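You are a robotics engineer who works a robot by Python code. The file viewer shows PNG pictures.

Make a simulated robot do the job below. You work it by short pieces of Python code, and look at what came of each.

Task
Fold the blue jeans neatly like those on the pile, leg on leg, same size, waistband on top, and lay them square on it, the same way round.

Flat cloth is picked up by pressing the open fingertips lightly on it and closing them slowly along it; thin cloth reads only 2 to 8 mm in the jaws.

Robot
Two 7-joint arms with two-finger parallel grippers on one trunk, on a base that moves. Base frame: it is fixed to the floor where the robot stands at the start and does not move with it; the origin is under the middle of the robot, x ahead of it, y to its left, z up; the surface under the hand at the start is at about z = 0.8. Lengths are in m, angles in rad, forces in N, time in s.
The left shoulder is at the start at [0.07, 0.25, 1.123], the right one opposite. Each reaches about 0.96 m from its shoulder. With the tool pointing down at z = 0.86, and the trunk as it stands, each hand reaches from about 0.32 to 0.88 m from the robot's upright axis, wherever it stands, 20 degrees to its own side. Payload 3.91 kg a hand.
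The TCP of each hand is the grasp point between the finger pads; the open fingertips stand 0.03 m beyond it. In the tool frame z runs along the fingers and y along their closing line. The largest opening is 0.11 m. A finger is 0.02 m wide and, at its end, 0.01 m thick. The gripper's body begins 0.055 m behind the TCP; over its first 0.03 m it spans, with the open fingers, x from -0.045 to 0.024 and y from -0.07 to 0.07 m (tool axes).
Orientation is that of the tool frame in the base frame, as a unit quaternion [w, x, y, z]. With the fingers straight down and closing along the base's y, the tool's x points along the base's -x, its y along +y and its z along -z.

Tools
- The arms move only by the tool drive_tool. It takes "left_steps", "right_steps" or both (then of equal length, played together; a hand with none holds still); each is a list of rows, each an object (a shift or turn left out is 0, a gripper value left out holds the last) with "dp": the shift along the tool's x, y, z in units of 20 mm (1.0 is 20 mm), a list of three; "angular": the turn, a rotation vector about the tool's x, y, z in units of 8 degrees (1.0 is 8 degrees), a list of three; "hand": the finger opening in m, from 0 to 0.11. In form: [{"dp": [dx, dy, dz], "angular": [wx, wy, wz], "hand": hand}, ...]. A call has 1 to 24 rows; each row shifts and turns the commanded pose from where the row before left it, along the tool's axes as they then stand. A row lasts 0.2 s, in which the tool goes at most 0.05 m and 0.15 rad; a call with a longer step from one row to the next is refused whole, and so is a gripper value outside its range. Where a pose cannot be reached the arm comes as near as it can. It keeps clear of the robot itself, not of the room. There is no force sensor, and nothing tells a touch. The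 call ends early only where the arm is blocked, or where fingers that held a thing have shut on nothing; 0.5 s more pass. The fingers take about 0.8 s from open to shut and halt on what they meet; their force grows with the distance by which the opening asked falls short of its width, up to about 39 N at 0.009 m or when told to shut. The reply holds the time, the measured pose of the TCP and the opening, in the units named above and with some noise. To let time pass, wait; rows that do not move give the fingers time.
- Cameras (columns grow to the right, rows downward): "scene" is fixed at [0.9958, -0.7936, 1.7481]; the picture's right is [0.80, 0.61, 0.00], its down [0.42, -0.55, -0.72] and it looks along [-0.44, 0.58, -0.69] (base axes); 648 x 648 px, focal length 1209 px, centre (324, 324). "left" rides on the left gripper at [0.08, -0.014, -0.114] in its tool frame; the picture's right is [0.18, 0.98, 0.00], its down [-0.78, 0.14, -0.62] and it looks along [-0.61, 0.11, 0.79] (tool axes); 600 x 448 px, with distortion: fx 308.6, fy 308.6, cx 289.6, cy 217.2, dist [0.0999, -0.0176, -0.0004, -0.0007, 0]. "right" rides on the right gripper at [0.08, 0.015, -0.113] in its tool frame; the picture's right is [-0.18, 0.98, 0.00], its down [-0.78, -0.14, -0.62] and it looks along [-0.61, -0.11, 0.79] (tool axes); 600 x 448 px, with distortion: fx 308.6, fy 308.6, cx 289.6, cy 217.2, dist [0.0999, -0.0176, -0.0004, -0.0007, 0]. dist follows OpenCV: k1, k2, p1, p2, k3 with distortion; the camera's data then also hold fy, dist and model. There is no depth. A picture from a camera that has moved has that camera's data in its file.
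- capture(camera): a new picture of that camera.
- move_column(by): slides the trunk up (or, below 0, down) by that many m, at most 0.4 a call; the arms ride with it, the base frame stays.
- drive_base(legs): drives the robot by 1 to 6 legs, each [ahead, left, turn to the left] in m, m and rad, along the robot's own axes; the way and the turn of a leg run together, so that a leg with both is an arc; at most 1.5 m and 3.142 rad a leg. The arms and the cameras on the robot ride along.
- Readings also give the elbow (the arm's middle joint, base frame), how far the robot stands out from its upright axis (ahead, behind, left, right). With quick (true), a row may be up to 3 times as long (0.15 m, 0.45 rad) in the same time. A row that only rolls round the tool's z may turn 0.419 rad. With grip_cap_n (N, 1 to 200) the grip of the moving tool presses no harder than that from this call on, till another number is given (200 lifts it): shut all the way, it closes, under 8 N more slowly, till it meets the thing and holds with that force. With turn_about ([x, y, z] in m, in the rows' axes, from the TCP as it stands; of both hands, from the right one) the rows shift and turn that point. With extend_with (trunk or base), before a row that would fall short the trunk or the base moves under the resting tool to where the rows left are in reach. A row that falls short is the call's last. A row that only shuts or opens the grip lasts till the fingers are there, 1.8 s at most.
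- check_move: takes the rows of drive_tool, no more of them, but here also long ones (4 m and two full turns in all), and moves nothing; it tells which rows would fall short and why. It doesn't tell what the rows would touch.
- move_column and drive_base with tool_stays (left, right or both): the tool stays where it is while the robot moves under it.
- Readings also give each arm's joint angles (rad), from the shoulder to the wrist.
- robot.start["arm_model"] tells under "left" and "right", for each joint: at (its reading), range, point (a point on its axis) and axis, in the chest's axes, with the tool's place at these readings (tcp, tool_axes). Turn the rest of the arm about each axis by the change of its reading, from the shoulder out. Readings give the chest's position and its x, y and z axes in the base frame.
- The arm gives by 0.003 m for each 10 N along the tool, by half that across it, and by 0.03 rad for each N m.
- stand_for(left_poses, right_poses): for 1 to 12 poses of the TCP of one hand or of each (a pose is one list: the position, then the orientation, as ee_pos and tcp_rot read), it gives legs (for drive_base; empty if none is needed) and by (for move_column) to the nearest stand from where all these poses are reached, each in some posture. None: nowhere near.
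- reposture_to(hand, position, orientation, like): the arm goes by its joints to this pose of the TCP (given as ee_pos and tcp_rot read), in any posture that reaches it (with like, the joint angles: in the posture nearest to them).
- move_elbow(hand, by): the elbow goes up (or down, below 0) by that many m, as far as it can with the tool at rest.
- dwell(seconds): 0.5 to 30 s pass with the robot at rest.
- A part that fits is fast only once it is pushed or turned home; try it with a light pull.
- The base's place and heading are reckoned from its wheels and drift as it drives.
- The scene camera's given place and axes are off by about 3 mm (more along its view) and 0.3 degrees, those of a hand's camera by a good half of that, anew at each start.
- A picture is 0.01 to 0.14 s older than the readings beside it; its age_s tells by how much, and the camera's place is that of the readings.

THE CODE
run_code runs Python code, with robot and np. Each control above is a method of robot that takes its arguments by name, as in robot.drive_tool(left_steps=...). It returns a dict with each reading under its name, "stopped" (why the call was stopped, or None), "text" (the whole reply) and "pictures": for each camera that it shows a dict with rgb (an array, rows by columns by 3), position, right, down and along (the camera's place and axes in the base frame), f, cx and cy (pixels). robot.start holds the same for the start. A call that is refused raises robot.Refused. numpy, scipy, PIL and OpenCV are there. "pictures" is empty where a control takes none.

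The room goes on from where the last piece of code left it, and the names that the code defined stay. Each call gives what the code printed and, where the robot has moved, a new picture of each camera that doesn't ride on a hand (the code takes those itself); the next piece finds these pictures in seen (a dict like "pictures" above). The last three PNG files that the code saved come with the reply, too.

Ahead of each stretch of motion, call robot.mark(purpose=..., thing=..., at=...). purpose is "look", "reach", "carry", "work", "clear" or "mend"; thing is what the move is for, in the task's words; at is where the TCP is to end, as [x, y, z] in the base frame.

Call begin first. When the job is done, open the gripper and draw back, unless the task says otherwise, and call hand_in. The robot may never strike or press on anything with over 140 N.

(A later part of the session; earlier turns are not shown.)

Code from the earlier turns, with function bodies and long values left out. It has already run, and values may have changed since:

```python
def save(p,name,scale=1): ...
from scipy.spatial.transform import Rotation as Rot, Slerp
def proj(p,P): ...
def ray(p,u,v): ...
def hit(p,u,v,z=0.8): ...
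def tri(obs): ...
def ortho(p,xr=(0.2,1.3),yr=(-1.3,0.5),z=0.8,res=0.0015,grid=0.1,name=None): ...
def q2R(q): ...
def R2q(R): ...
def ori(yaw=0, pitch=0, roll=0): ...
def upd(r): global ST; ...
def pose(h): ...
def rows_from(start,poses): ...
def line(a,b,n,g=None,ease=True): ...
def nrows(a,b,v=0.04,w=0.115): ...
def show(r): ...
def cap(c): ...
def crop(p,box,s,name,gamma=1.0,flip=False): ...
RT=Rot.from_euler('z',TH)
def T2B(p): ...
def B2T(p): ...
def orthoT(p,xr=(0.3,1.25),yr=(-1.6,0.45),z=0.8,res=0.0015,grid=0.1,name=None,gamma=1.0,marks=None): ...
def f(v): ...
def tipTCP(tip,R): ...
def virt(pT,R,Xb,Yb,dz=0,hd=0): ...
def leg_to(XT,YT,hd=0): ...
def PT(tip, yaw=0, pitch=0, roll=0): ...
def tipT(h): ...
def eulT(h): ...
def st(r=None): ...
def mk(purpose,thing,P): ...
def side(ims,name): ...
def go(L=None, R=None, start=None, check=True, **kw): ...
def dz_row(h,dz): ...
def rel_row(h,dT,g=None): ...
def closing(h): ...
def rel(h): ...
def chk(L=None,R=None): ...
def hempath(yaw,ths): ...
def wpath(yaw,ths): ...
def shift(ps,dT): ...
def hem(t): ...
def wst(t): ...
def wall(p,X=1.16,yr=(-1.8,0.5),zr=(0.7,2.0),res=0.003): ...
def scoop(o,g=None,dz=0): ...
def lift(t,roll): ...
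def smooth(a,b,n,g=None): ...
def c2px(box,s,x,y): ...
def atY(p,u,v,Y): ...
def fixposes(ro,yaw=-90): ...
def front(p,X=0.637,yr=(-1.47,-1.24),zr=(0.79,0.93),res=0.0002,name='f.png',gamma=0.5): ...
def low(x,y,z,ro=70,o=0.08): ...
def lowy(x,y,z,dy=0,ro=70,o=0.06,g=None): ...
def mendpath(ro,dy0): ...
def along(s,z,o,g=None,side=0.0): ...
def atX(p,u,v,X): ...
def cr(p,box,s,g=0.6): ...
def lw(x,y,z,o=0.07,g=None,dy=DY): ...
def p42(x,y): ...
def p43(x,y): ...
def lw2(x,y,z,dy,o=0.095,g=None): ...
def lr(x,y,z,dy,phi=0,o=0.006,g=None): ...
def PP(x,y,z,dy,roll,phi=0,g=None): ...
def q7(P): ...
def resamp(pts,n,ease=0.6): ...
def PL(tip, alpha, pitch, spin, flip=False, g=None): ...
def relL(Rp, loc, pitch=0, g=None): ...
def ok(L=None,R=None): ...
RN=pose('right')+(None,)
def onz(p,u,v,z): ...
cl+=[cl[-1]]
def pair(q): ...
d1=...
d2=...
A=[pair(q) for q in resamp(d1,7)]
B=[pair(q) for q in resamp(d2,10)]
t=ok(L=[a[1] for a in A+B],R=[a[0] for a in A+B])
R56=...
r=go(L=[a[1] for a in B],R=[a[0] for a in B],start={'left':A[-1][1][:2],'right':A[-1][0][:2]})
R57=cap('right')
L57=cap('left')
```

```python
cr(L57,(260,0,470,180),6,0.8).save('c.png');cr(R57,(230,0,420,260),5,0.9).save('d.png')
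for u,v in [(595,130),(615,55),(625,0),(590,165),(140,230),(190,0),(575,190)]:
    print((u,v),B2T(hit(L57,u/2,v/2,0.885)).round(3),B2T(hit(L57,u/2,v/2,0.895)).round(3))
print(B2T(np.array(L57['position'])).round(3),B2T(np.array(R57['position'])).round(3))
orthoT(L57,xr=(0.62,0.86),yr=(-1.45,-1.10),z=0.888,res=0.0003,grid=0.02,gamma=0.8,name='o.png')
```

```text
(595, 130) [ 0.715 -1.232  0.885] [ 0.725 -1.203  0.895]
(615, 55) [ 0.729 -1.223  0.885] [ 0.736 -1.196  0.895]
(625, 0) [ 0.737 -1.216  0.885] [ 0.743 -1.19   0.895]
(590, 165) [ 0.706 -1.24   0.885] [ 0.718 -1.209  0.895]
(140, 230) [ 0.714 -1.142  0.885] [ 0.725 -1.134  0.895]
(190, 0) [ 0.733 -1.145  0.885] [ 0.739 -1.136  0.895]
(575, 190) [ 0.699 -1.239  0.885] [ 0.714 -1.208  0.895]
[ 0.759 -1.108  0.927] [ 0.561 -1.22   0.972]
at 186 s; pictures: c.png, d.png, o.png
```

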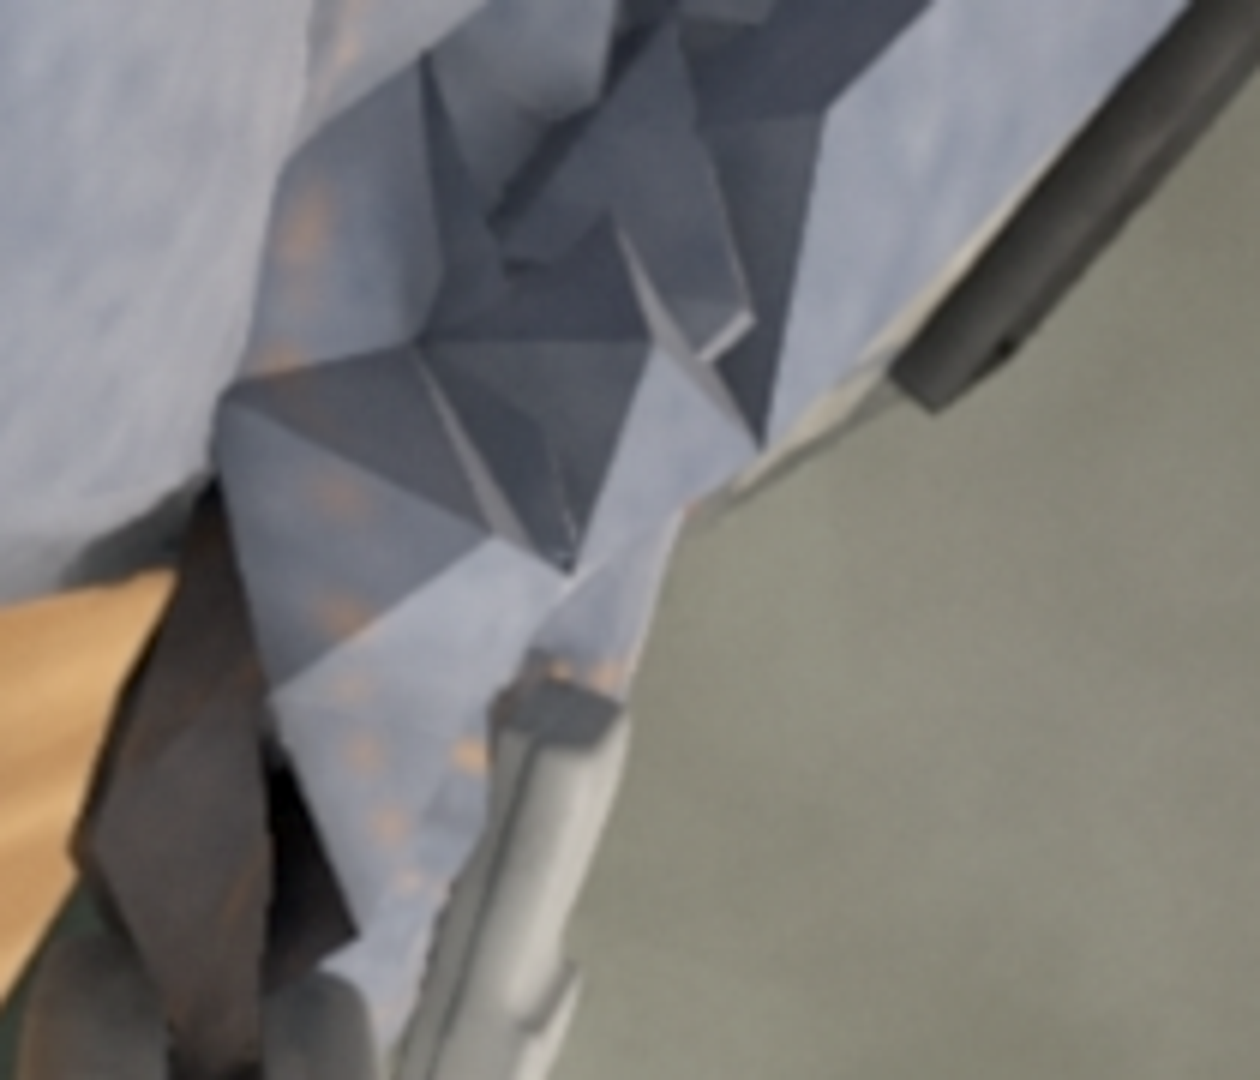

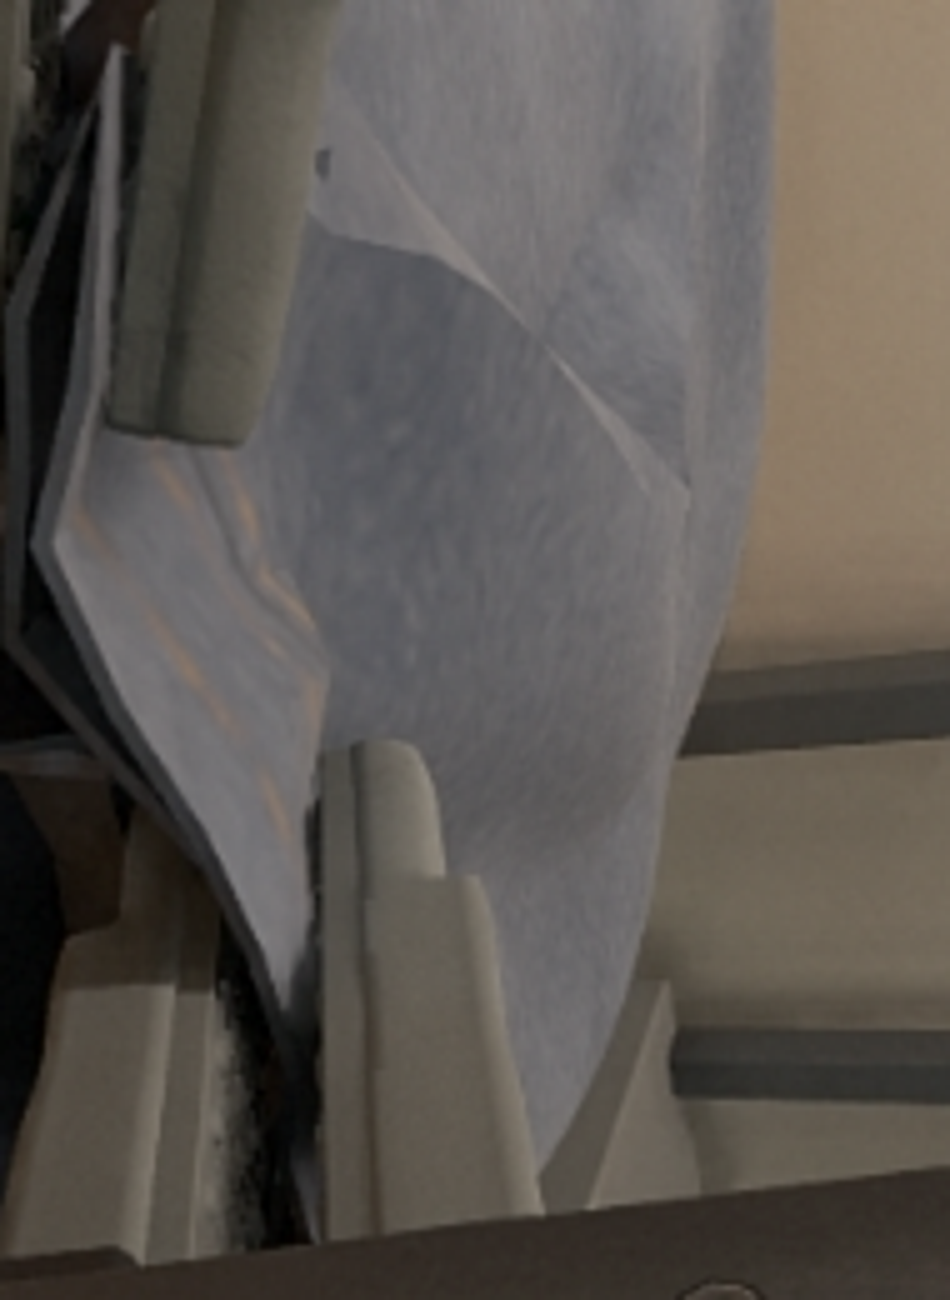

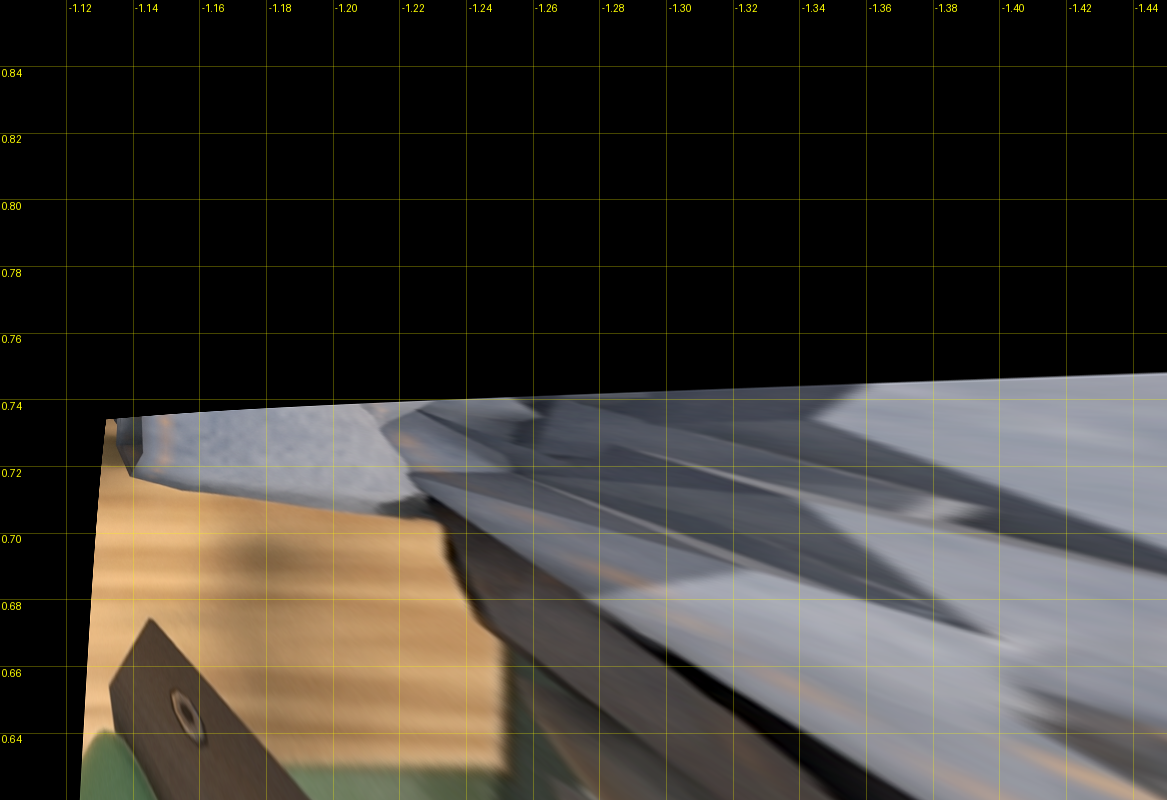

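```python
def lookR(C,T,v0=125,uphint=(1,0,0.6)):
    # right-hand pose whose camera stands at C and has T at picture row v0, picture's right toward uphint (table frame)
    p=R57;pR,RR=pose('right')
    cam_loc=RR.inv().apply(np.array(p['position'])-pR)
    d_loc=RR.inv().apply(ray(p,289.6,v0));d_loc/=np.linalg.norm(d_loc);r_loc=RR.inv().apply(p['right'])
    d=np.array(T,float)-C;d/=np.linalg.norm(d);u=np.array(uphint,float);u-=d*(u@d);u/=np.linalg.norm(u)
    R,_=Rot.align_vectors([d,u],[d_loc,r_loc],weights=[100,1])
    return (T2B(np.array(C,float)-R.apply(cam_loc)),RT*R,None)
VR=lookR(np.array([0.56,-1.30,1.24]),[0.80,-1.29,0.885],120)
print(B2T(VR[0]+0.03*VR[1].apply([0,0,1])).round(3),RT.inv().apply(VR[1].apply([0,0,1])).round(2),np.degrees((pose('right')[1].inv()*VR[1]).magnitude()))
def lowc(x,y,zlow,dy,roll,phi,o,g):
    R=ori(-90+dy,0,roll)*Rot.from_euler('z',phi,degrees=True);c=np.array([x,y,zlow])+o/2*R.apply([0,1,0])
    return (T2B(tipTCP(c,R)),RT*R,g)
rel=[lowc(0.686,-1.294,0.892,1.5,69,5,0.012,0.030),lowc(0.681,-1.295,0.882,2,69,4,0.032,0.036),lowc(0.668,-1.297,0.879,3,68,3,0.036,0.036),lowc(0.648,-1.300,0.878,5,67,2,0.036,0.036),lowc(0.626,-1.304,0.879,7,65,0,0.036,0.04),lowc(0.608,-1.308,0.890,9,62,-2,0.04,0.05),lowc(0.598,-1.312,0.915,11,59,-3,0.05,0.07)]
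up=line(rel[-1][:2],VR,7,0.11)
print(ok(R=rel+up))
rows=rows_from(pose('right'),rel+up);print(max(np.linalg.norm(r['dp'])*0.02 for r in rows),max(np.linalg.norm(r['angular'])*np.radians(8) for r in rows))
```

```text
[ 0.651 -1.32   1.105] [ 0.52  0.37 -0.77] 40.612516813830034
ok
0.0320988370681768 0.08273944460324309
at 186 s; pictures: scene
```

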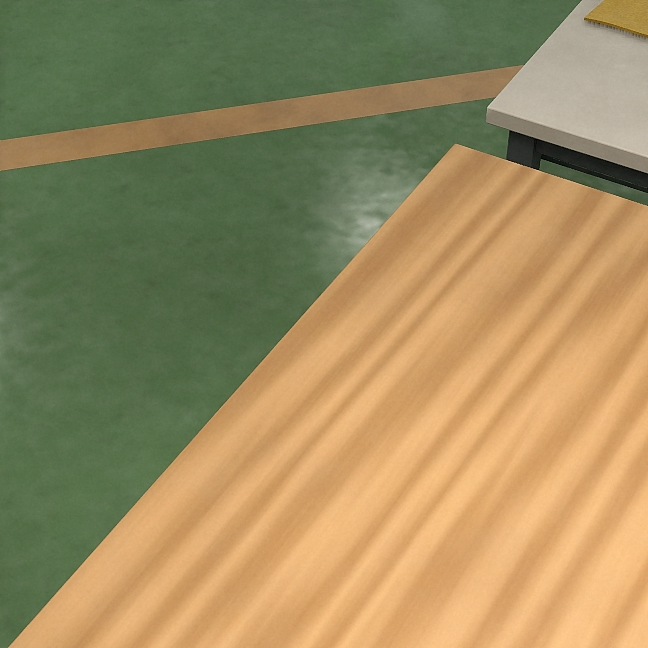

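```python
p0=pose('right')
rel=[(p0[0],p0[1],0.028)]+rel[1:]
mk('clear','blue jeans',VR)
r=go(R=rel+up);st(r);print(r['stopped'])
R58=cap('right');L58=cap('left');cr(R58,(0,0,600,448),2,0.8).save('r.png');cr(L58,(0,0,600,448),2,0.7).save('l.png')
orthoT(R58,xr=(0.58,1.14),yr=(-1.52,-1.06),z=0.885,res=0.0006,grid=0.05,gamma=0.8,name='o.png')
```

```text
left tip [ 0.6676 -1.2426  0.9048] ypr [-178.9   21.1   61.8] open 0.0061 elbow [ 0.49 -0.74  1.05] q [1.145, -0.072, -1.419, 0.962, 2.128, -0.77, -2.377]
  right tip [ 0.6498 -1.3203  1.105 ] ypr [-68.8 -11.7  38.4] open 0.11 elbow [ 0.29 -1.5   1.01] q [0.609, 0.885, -0.014, 1.976, -1.854, 1.682, -1.358]
  t 189.8 chest z 1.2107
None
at 190 s; pictures: scene, r.png, l.png, o.png
```

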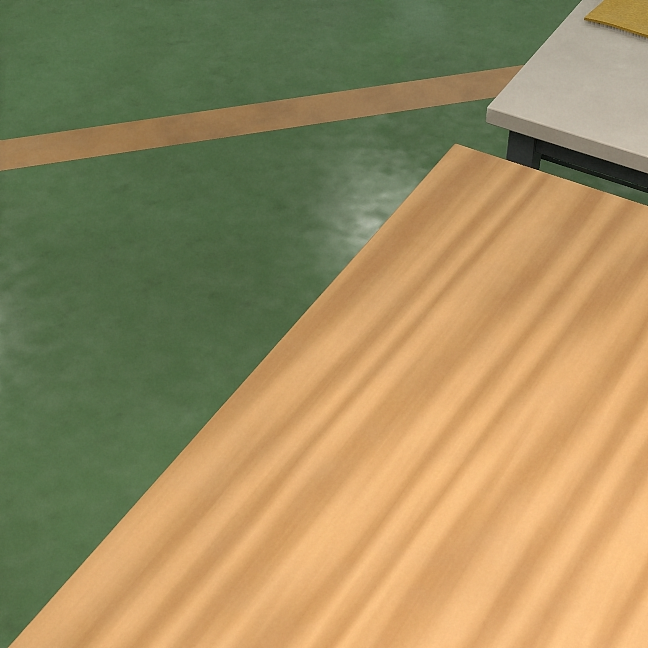

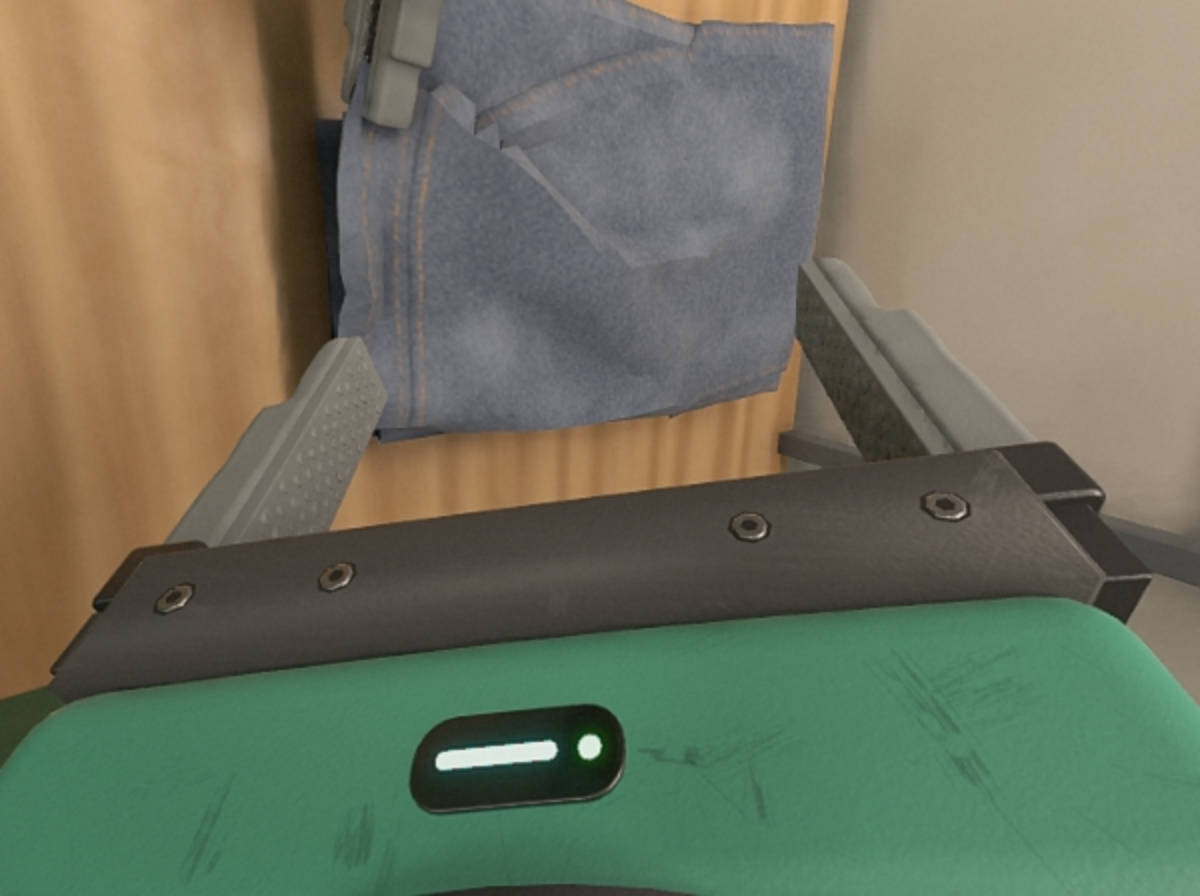

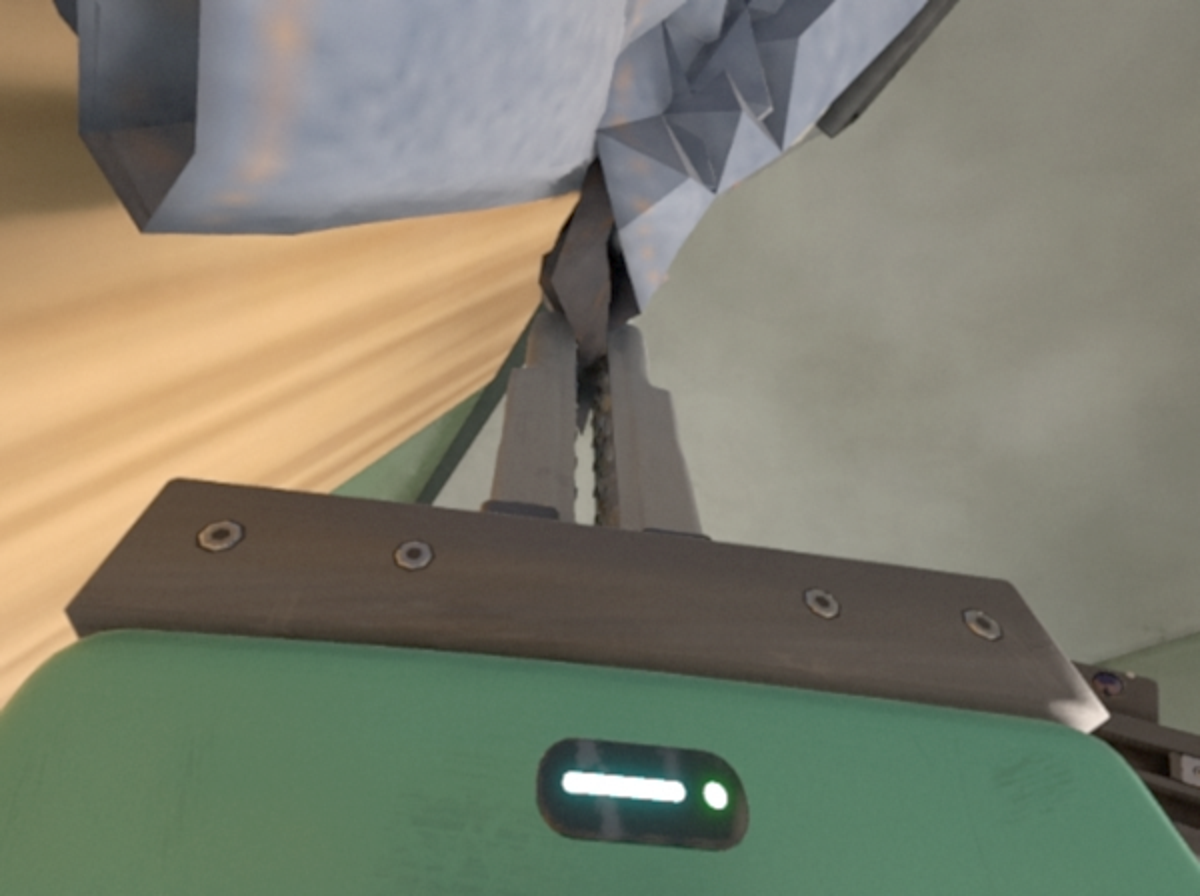

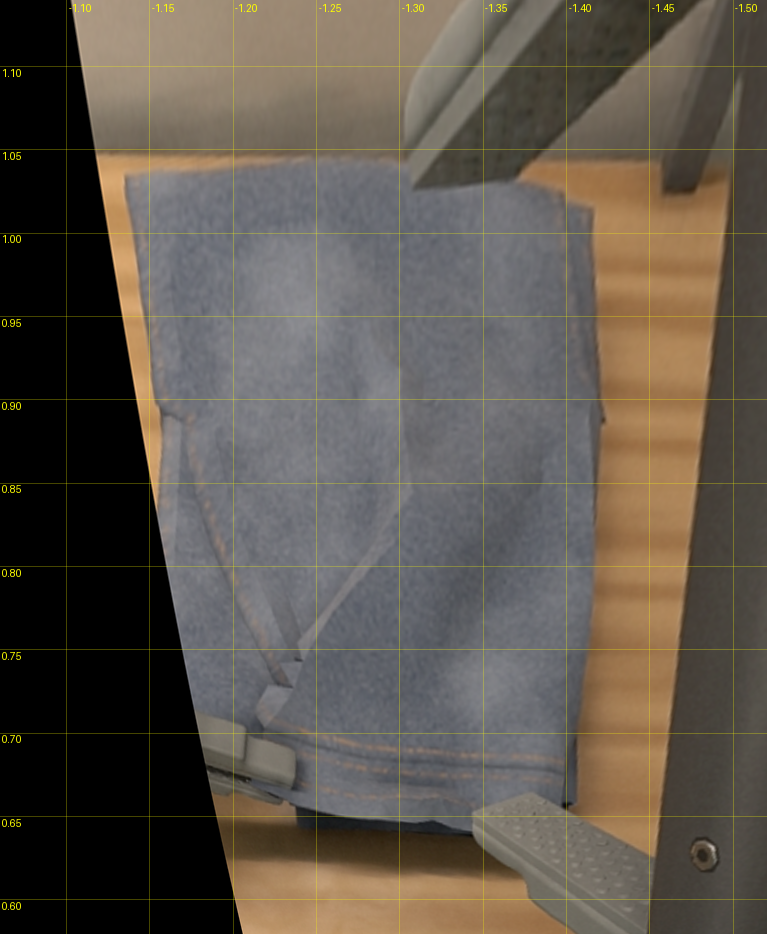

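```python
cr(R58,(160,0,430,230),5,0.8).save('d.png');cr(L58,(260,0,480,180),6,0.8).save('c.png')
for a,b in [((476,133),(718,192)),((501,148),(780,151)),((433,92),(603,132)),((478,128),(668,120)),((632,266),(925,0))]:
    X,e=tri([(R58,a[0]/2,a[1]/2),(L58,b[0]/2,b[1]/2)]);print(a,b,B2T(X).round(3),np.round(e,4))
```

```text
(476, 133) (718, 192) [ 0.718 -1.24   0.91 ] [0.001 0.001]
(501, 148) (780, 151) [ 0.73  -1.246  0.915] [0.0005 0.0005]
(433, 92) (603, 132) [ 0.712 -1.221  0.887] [0.0073 0.0073]
(478, 128) (668, 120) [ 0.725 -1.234  0.896] [0.0005 0.0005]
(632, 266) (925, 0) [ 0.777 -1.304  0.93 ] [0.0244 0.0244]
at 190 s; pictures: d.png, c.png
```

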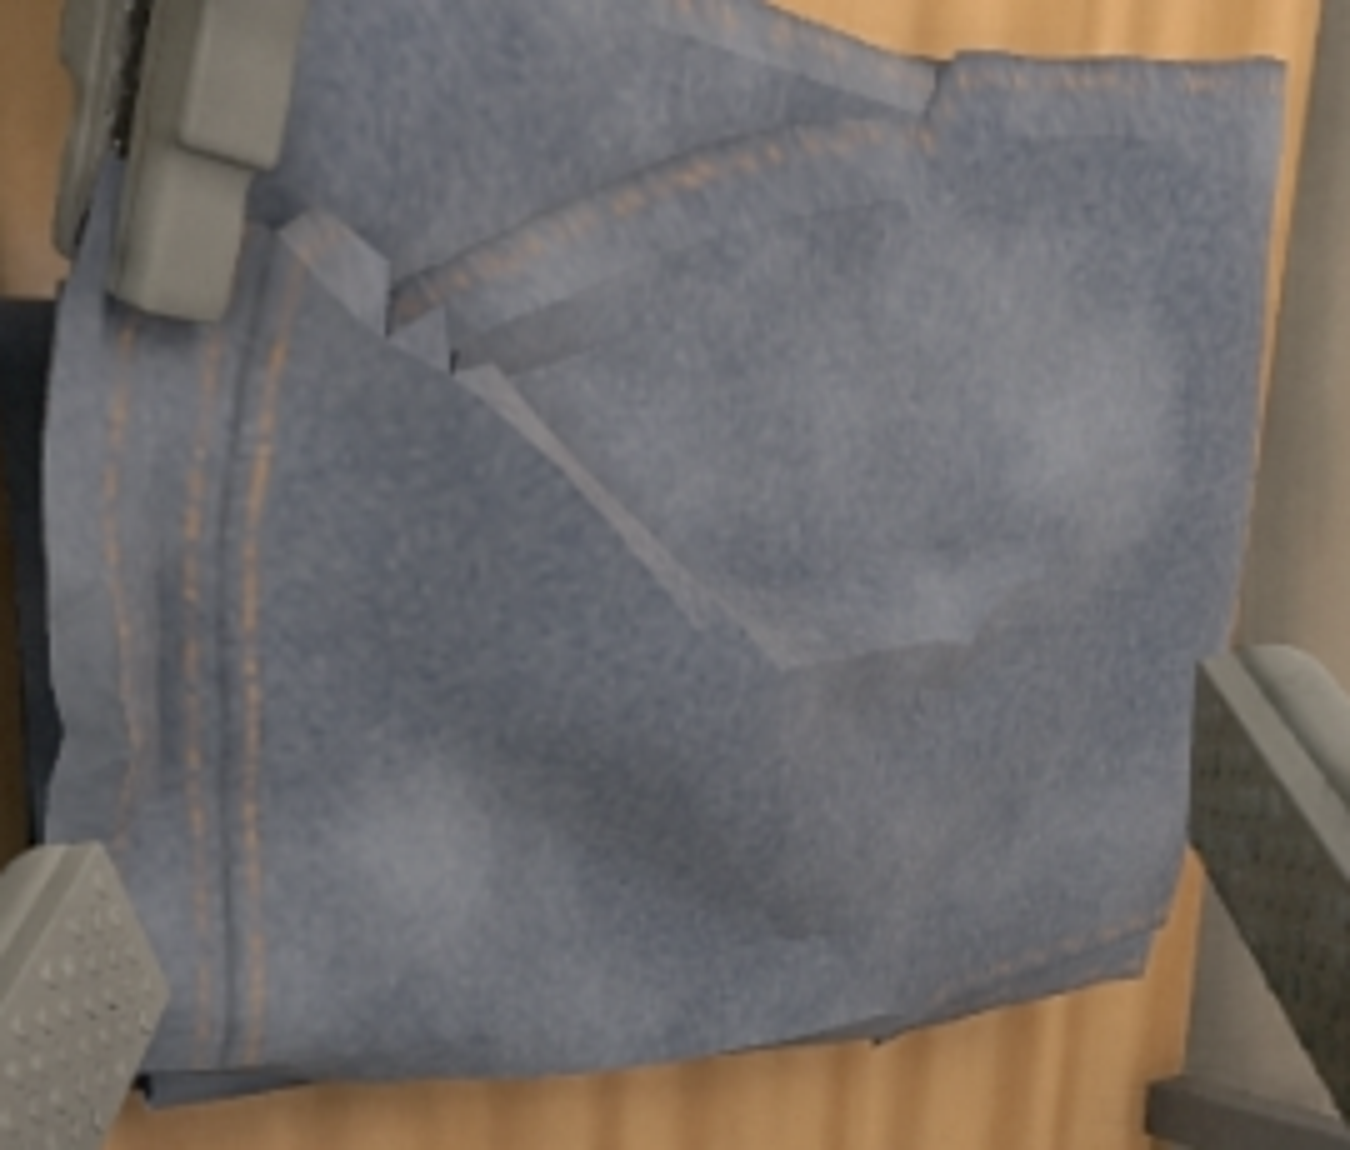

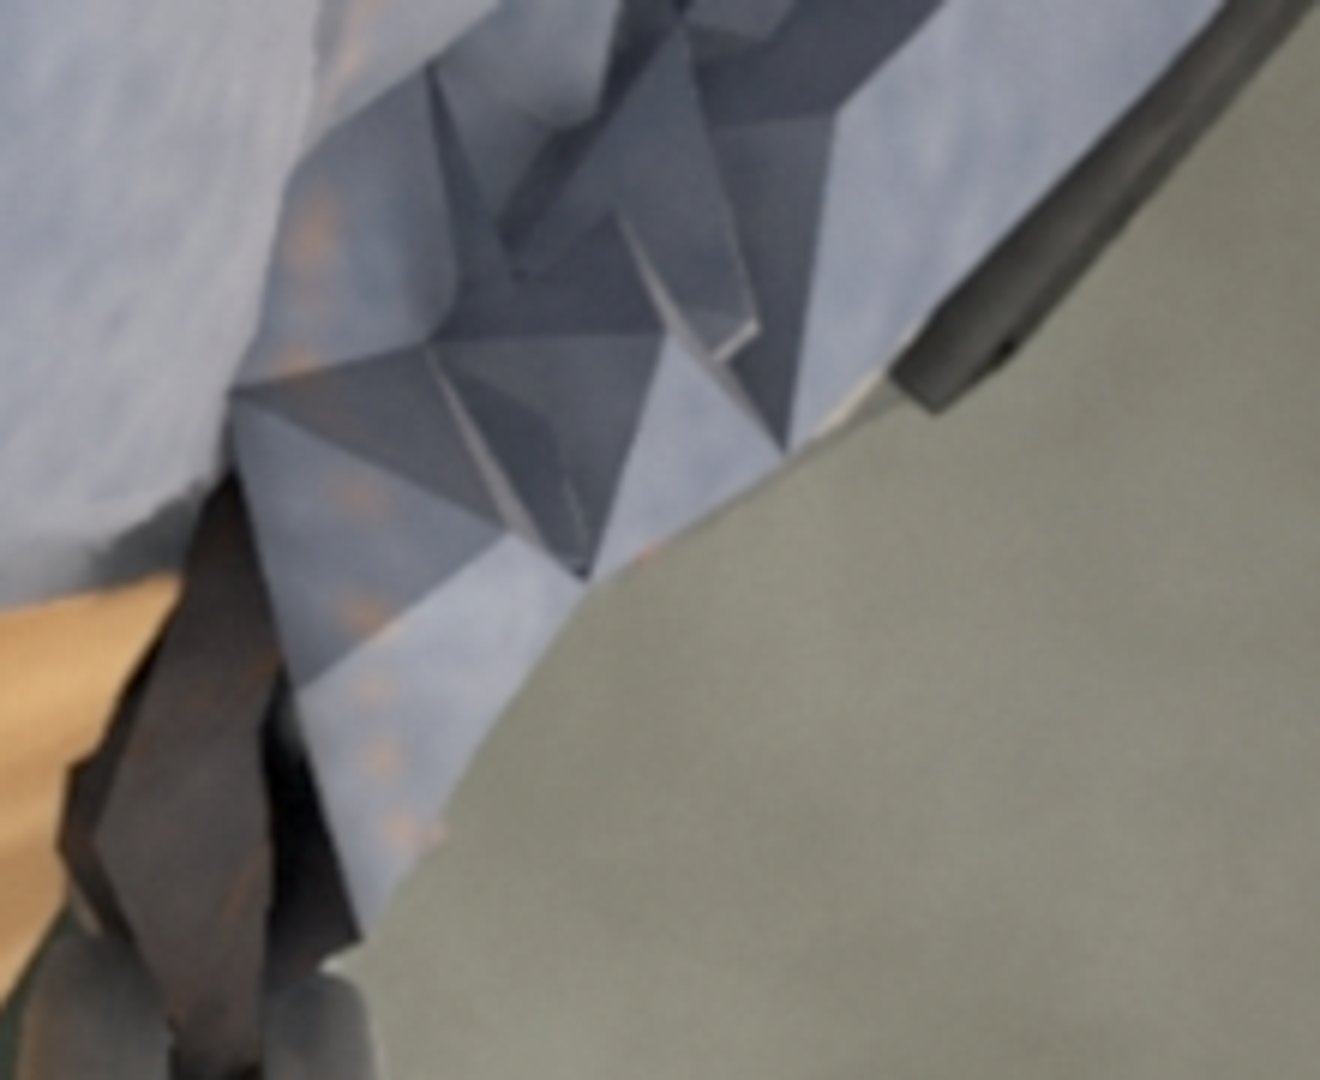

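```python
pL,RL_=pose('left');t0=tipT('left');RL0=RT.inv()*RL_
def LP(tip,dyaw=0,dpitch=0,dspin=0,g=None):
    R=Rot.from_euler('z',dyaw,degrees=True)*Rot.from_euler('x',dpitch,degrees=True)*Rot.from_euler('y',dspin,degrees=True)*RL0
    return (T2B(tipTCP(np.array(tip,float),R)),RT*R,g)
print(t0,RL0.apply([0,0,1]).round(2),RL0.apply([0,1,0]).round(2))
T1=LP([0.650,-1.255,0.893],4,0,-15)
print((RT.inv()*T1[1]).apply([0,0,1]).round(2),(RT.inv()*T1[1]).apply([0,1,0]).round(2))
def lowpts(P):
    out=[]
    for l in ([0.024,-0.07,-0.055],[-0.045,-0.07,-0.055],[0.024,-0.07,-0.085],[0.1,-0.035,-0.114],[0.01,-0.013,0.03]):
        out.append(B2T(P[0]+P[1].apply(l)).round(3).tolist())
    return out
print(lowpts(T1))
mk('mend','blue jeans (smooth the ridge out)',T1)
r=go(L=smooth(pose('left'),T1,5));st(r);print(r['stopped'])
R59=cap('right');L59=cap('left');side([cr(R58,(150,0,430,230),3,0.8),cr(R59,(150,0,430,230),3,0.8)],'r.png');cr(L59,(0,0,600,448),2,0.7).save('l.png')
orthoT(R59,xr=(0.58,1.14),yr=(-1.52,-1.06),z=0.885,res=0.0006,grid=0.05,gamma=0.8,name='o.png')
```

```text
[ 0.66757088 -1.24264503  0.90477544] [-0.15 -0.88 -0.44] [ 0.33 -0.47  0.82]
[ 0.03 -0.88 -0.47] [ 0.13 -0.46  0.88]
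[[0.662, -1.146, 0.869], [0.594, -1.152, 0.876], [0.661, -1.119, 0.882], [0.74, -1.103, 0.919], [0.658, -1.248, 0.881]]
  left tip [ 0.6506 -1.2543  0.8924] ypr [-175.1    6.1   62.1] open 0.0061 elbow [ 0.5  -0.72  1.06] q [1.183, -0.023, -1.581, 1.166, 1.908, -0.449, -2.253]
  right tip [ 0.65   -1.3203  1.1046] ypr [-68.8 -11.7  38.6] open 0.11 elbow [ 0.29 -1.5   1.01] q [0.604, 0.885, -0.012, 1.977, -1.857, 1.679, -1.358]
  t 191.0 chest z 1.2113
None
at 191 s; pictures: scene, r.png, l.png, o.png
```

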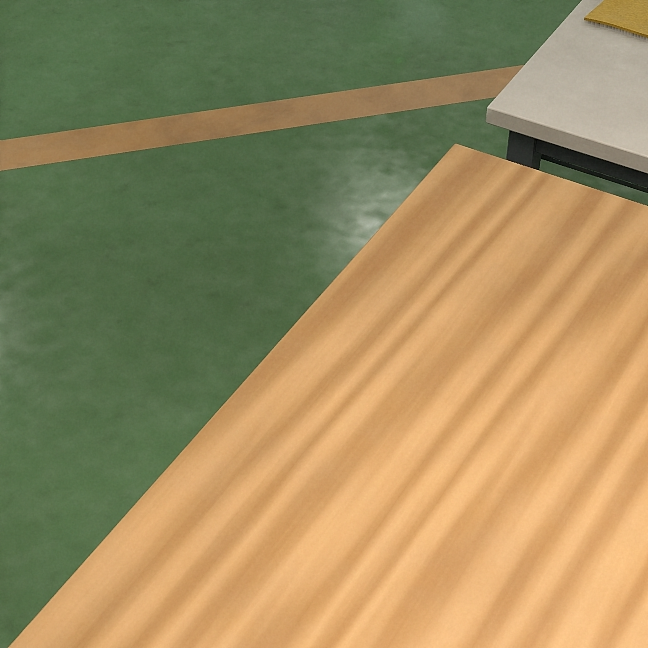

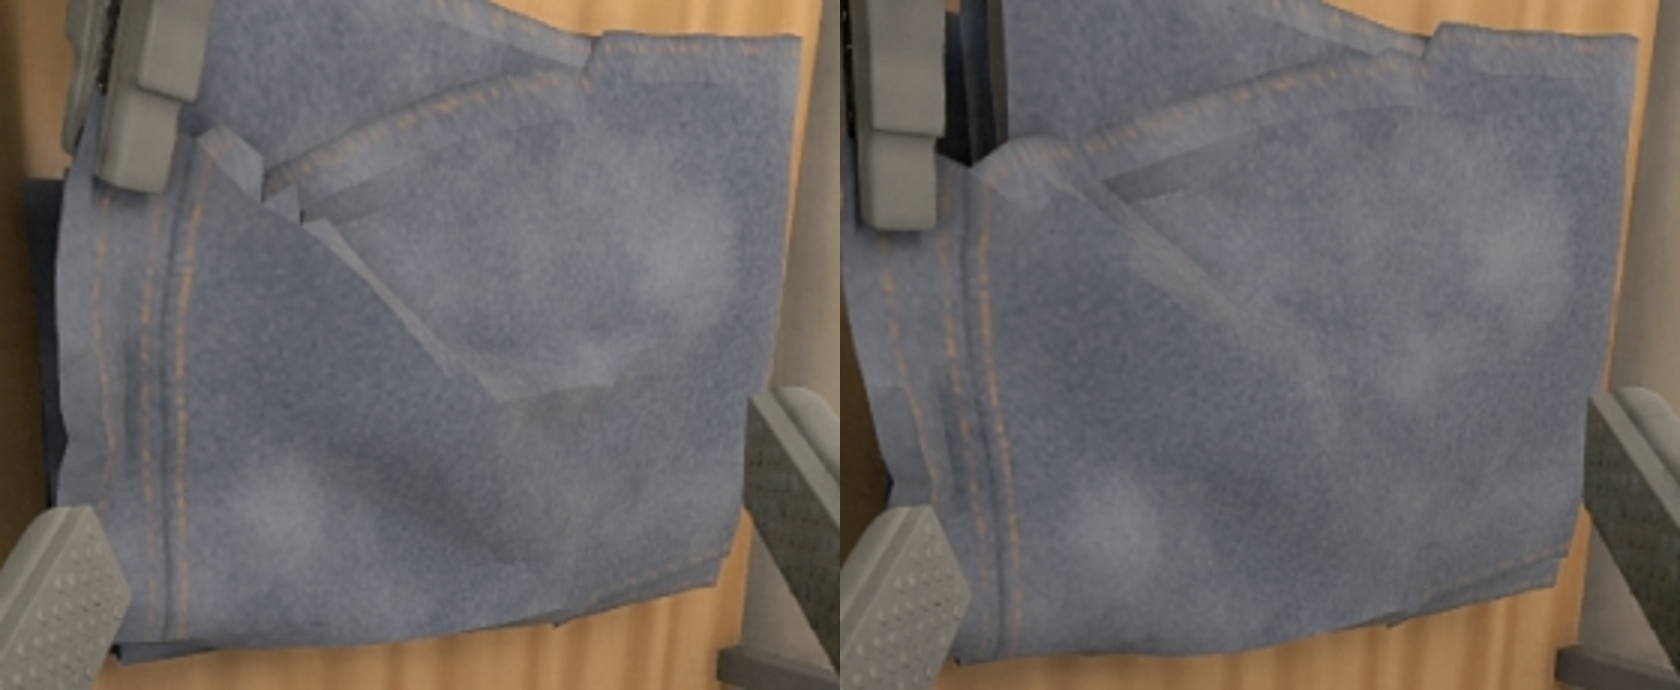

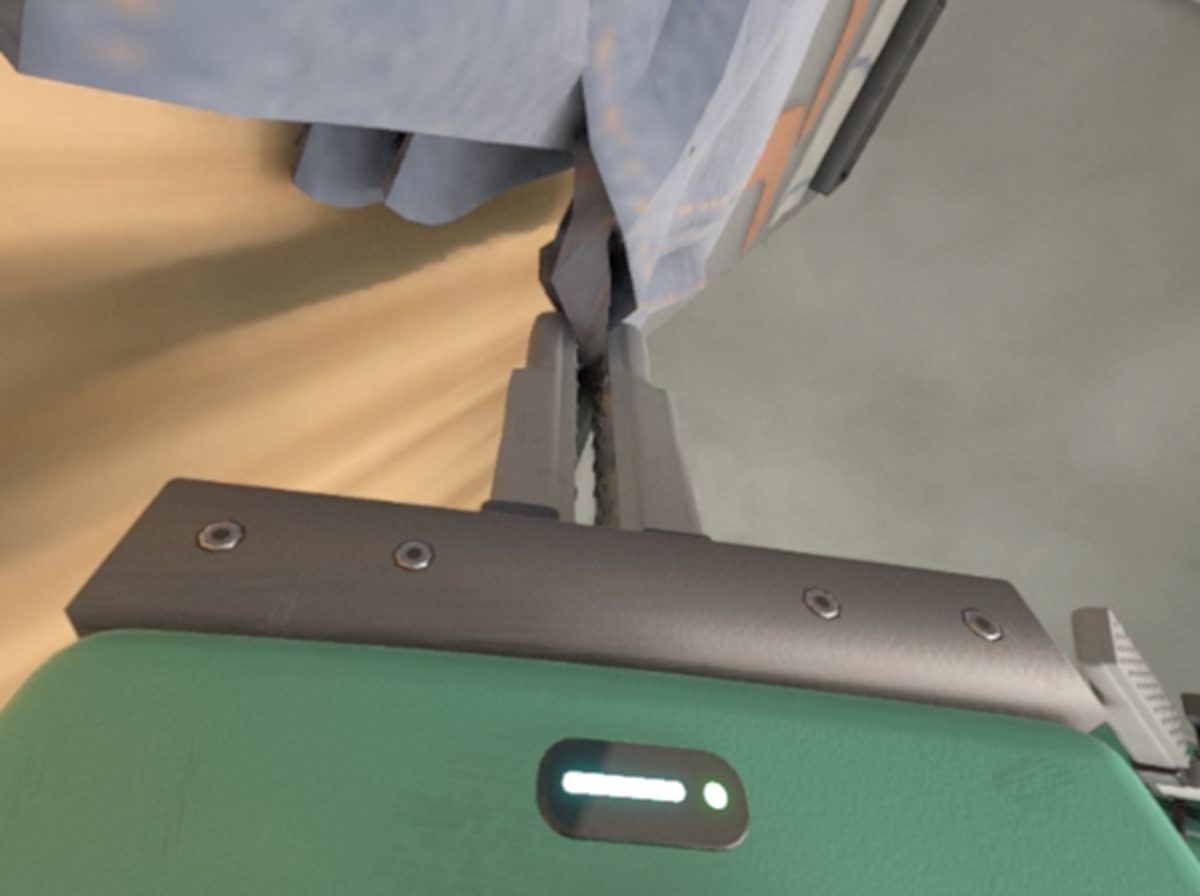

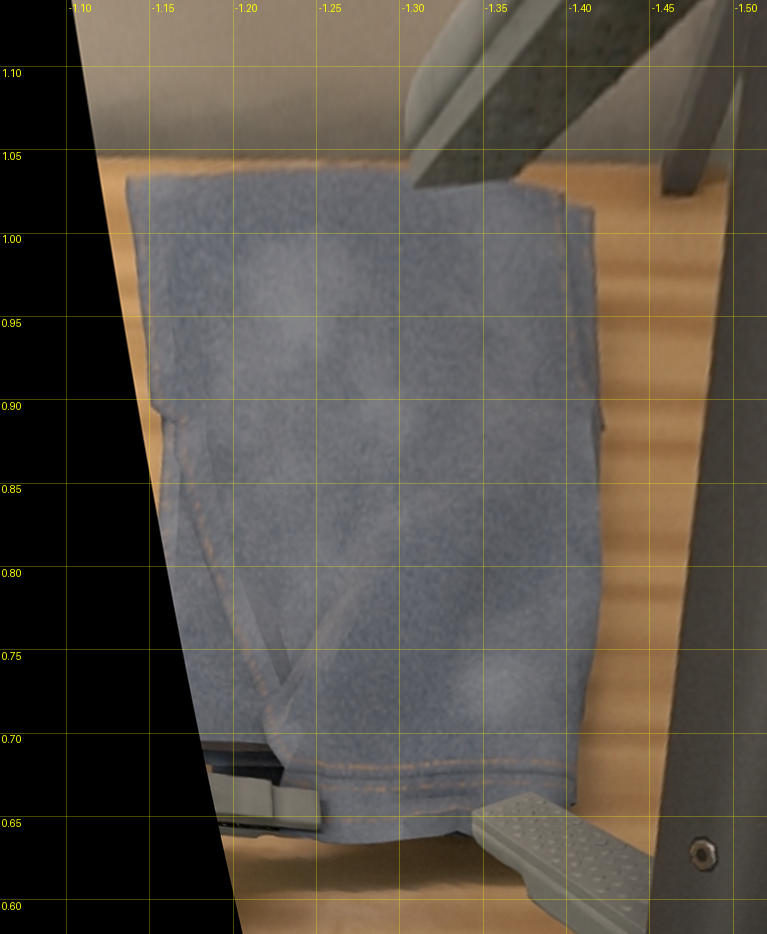

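```python
for u,v in [(825,0),(790,70),(760,130),(735,190),(725,0),(690,100),(650,0),(640,130),(585,75)]:
    print((u,v),[atY(L59,u/2,v/2,Y).tolist() for Y in (-1.225,-1.25,-1.28,-1.32)])
cr(R59,(150,0,430,230),5,1.0).save('d.png');cr(L59,(260,0,480,180),6,0.9).save('c.png')
```

```text
(825, 0) [[0.729, -1.225, 0.919], [0.731, -1.25, 0.915], [0.732, -1.28, 0.91], [0.734, -1.32, 0.903]]
(790, 70) [[0.721, -1.225, 0.919], [0.721, -1.25, 0.914], [0.72, -1.28, 0.909], [0.719, -1.32, 0.902]]
(760, 130) [[0.713, -1.225, 0.918], [0.71, -1.25, 0.914], [0.708, -1.28, 0.909], [0.704, -1.32, 0.901]]
(735, 190) [[0.704, -1.225, 0.919], [0.699, -1.25, 0.914], [0.694, -1.28, 0.909], [0.687, -1.32, 0.902]]
(725, 0) [[0.726, -1.225, 0.906], [0.726, -1.25, 0.898], [0.727, -1.28, 0.89], [0.727, -1.32, 0.878]]
(690, 100) [[0.713, -1.225, 0.906], [0.71, -1.25, 0.899], [0.707, -1.28, 0.89], [0.704, -1.32, 0.879]]
(650, 0) [[0.722, -1.225, 0.895], [0.722, -1.25, 0.885], [0.722, -1.28, 0.873], [0.721, -1.32, 0.857]]
(640, 130) [[0.706, -1.225, 0.9], [0.702, -1.25, 0.891], [0.697, -1.28, 0.881], [0.691, -1.32, 0.867]]
(585, 75) [[0.71, -1.225, 0.887], [0.707, -1.25, 0.876], [0.703, -1.28, 0.862], [0.698, -1.32, 0.844]]
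at 191 s; pictures: d.png, c.png
```

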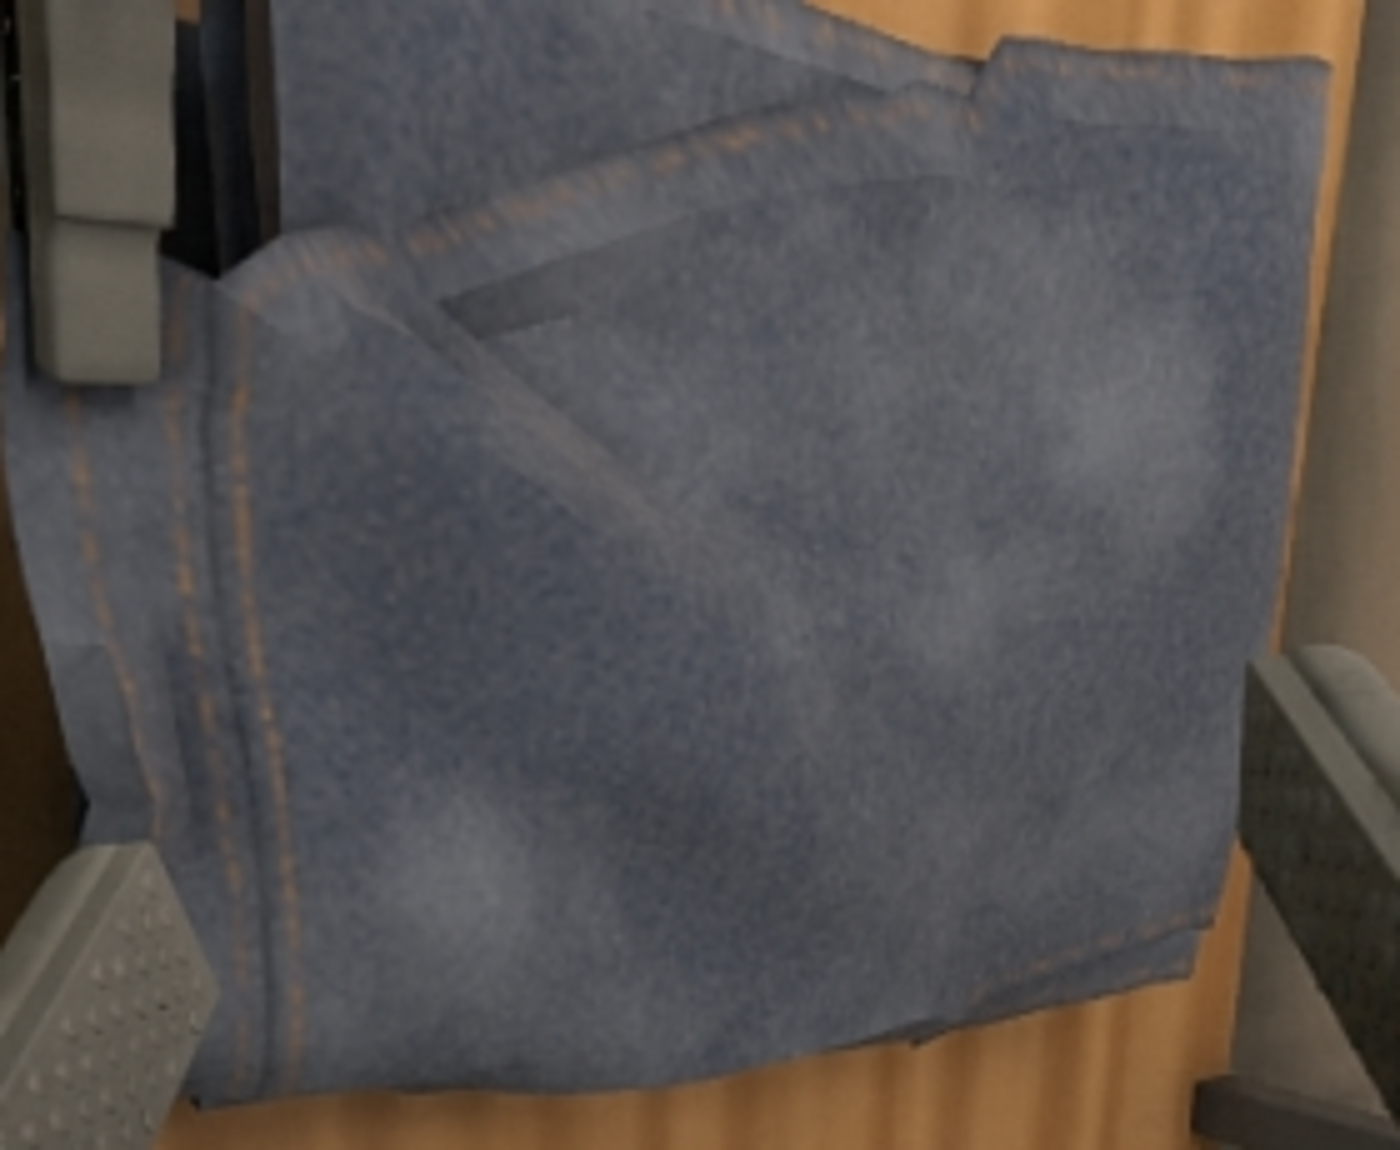

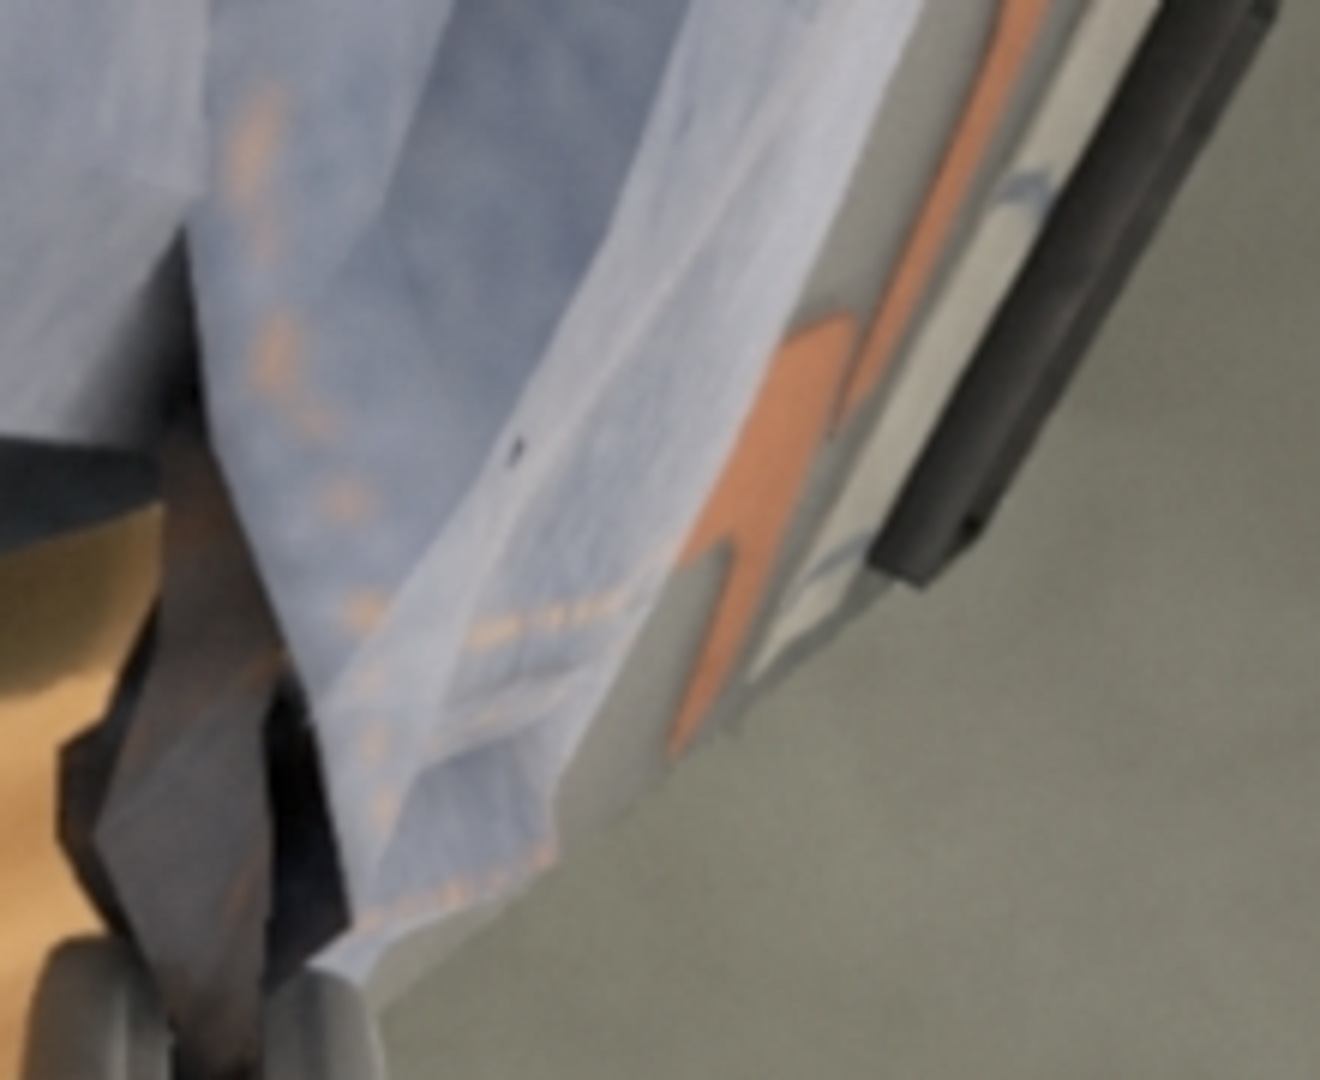

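```python
T2=LP([0.645,-1.246,0.880],3,0,-26)
print(lowpts(T2))
r=go(L=smooth(pose('left'),T2,4));st(r);print(r['stopped'])
R60=cap('right');L60=cap('left');side([cr(R59,(140,0,430,230),3,0.9),cr(R60,(140,0,430,230),3,0.9)],'r.png');cr(L60,(0,0,600,448),2,0.7).save('l.png')
orthoT(R60,xr=(0.58,1.14),yr=(-1.52,-1.06),z=0.885,res=0.0006,grid=0.05,gamma=0.8,name='o.png')
```

```text
[[0.663, -1.137, 0.86], [0.595, -1.141, 0.854], [0.66, -1.11, 0.874], [0.731, -1.096, 0.924], [0.655, -1.239, 0.869]]
  left tip [ 0.6454 -1.2465  0.8812] ypr [-175.9   -5.2   62.2] open 0.006 elbow [ 0.5  -0.71  1.07] q [1.222, 0.007, -1.695, 1.248, 1.758, -0.295, -2.213]
  right tip [ 0.6499 -1.3203  1.1048] ypr [-68.8 -11.7  38.6] open 0.11 elbow [ 0.29 -1.5   1.02] q [0.604, 0.885, -0.012, 1.977, -1.857, 1.677, -1.36]
  t 192.2 chest z 1.2119
None
at 192 s; pictures: scene, r.png, l.png, o.png
```

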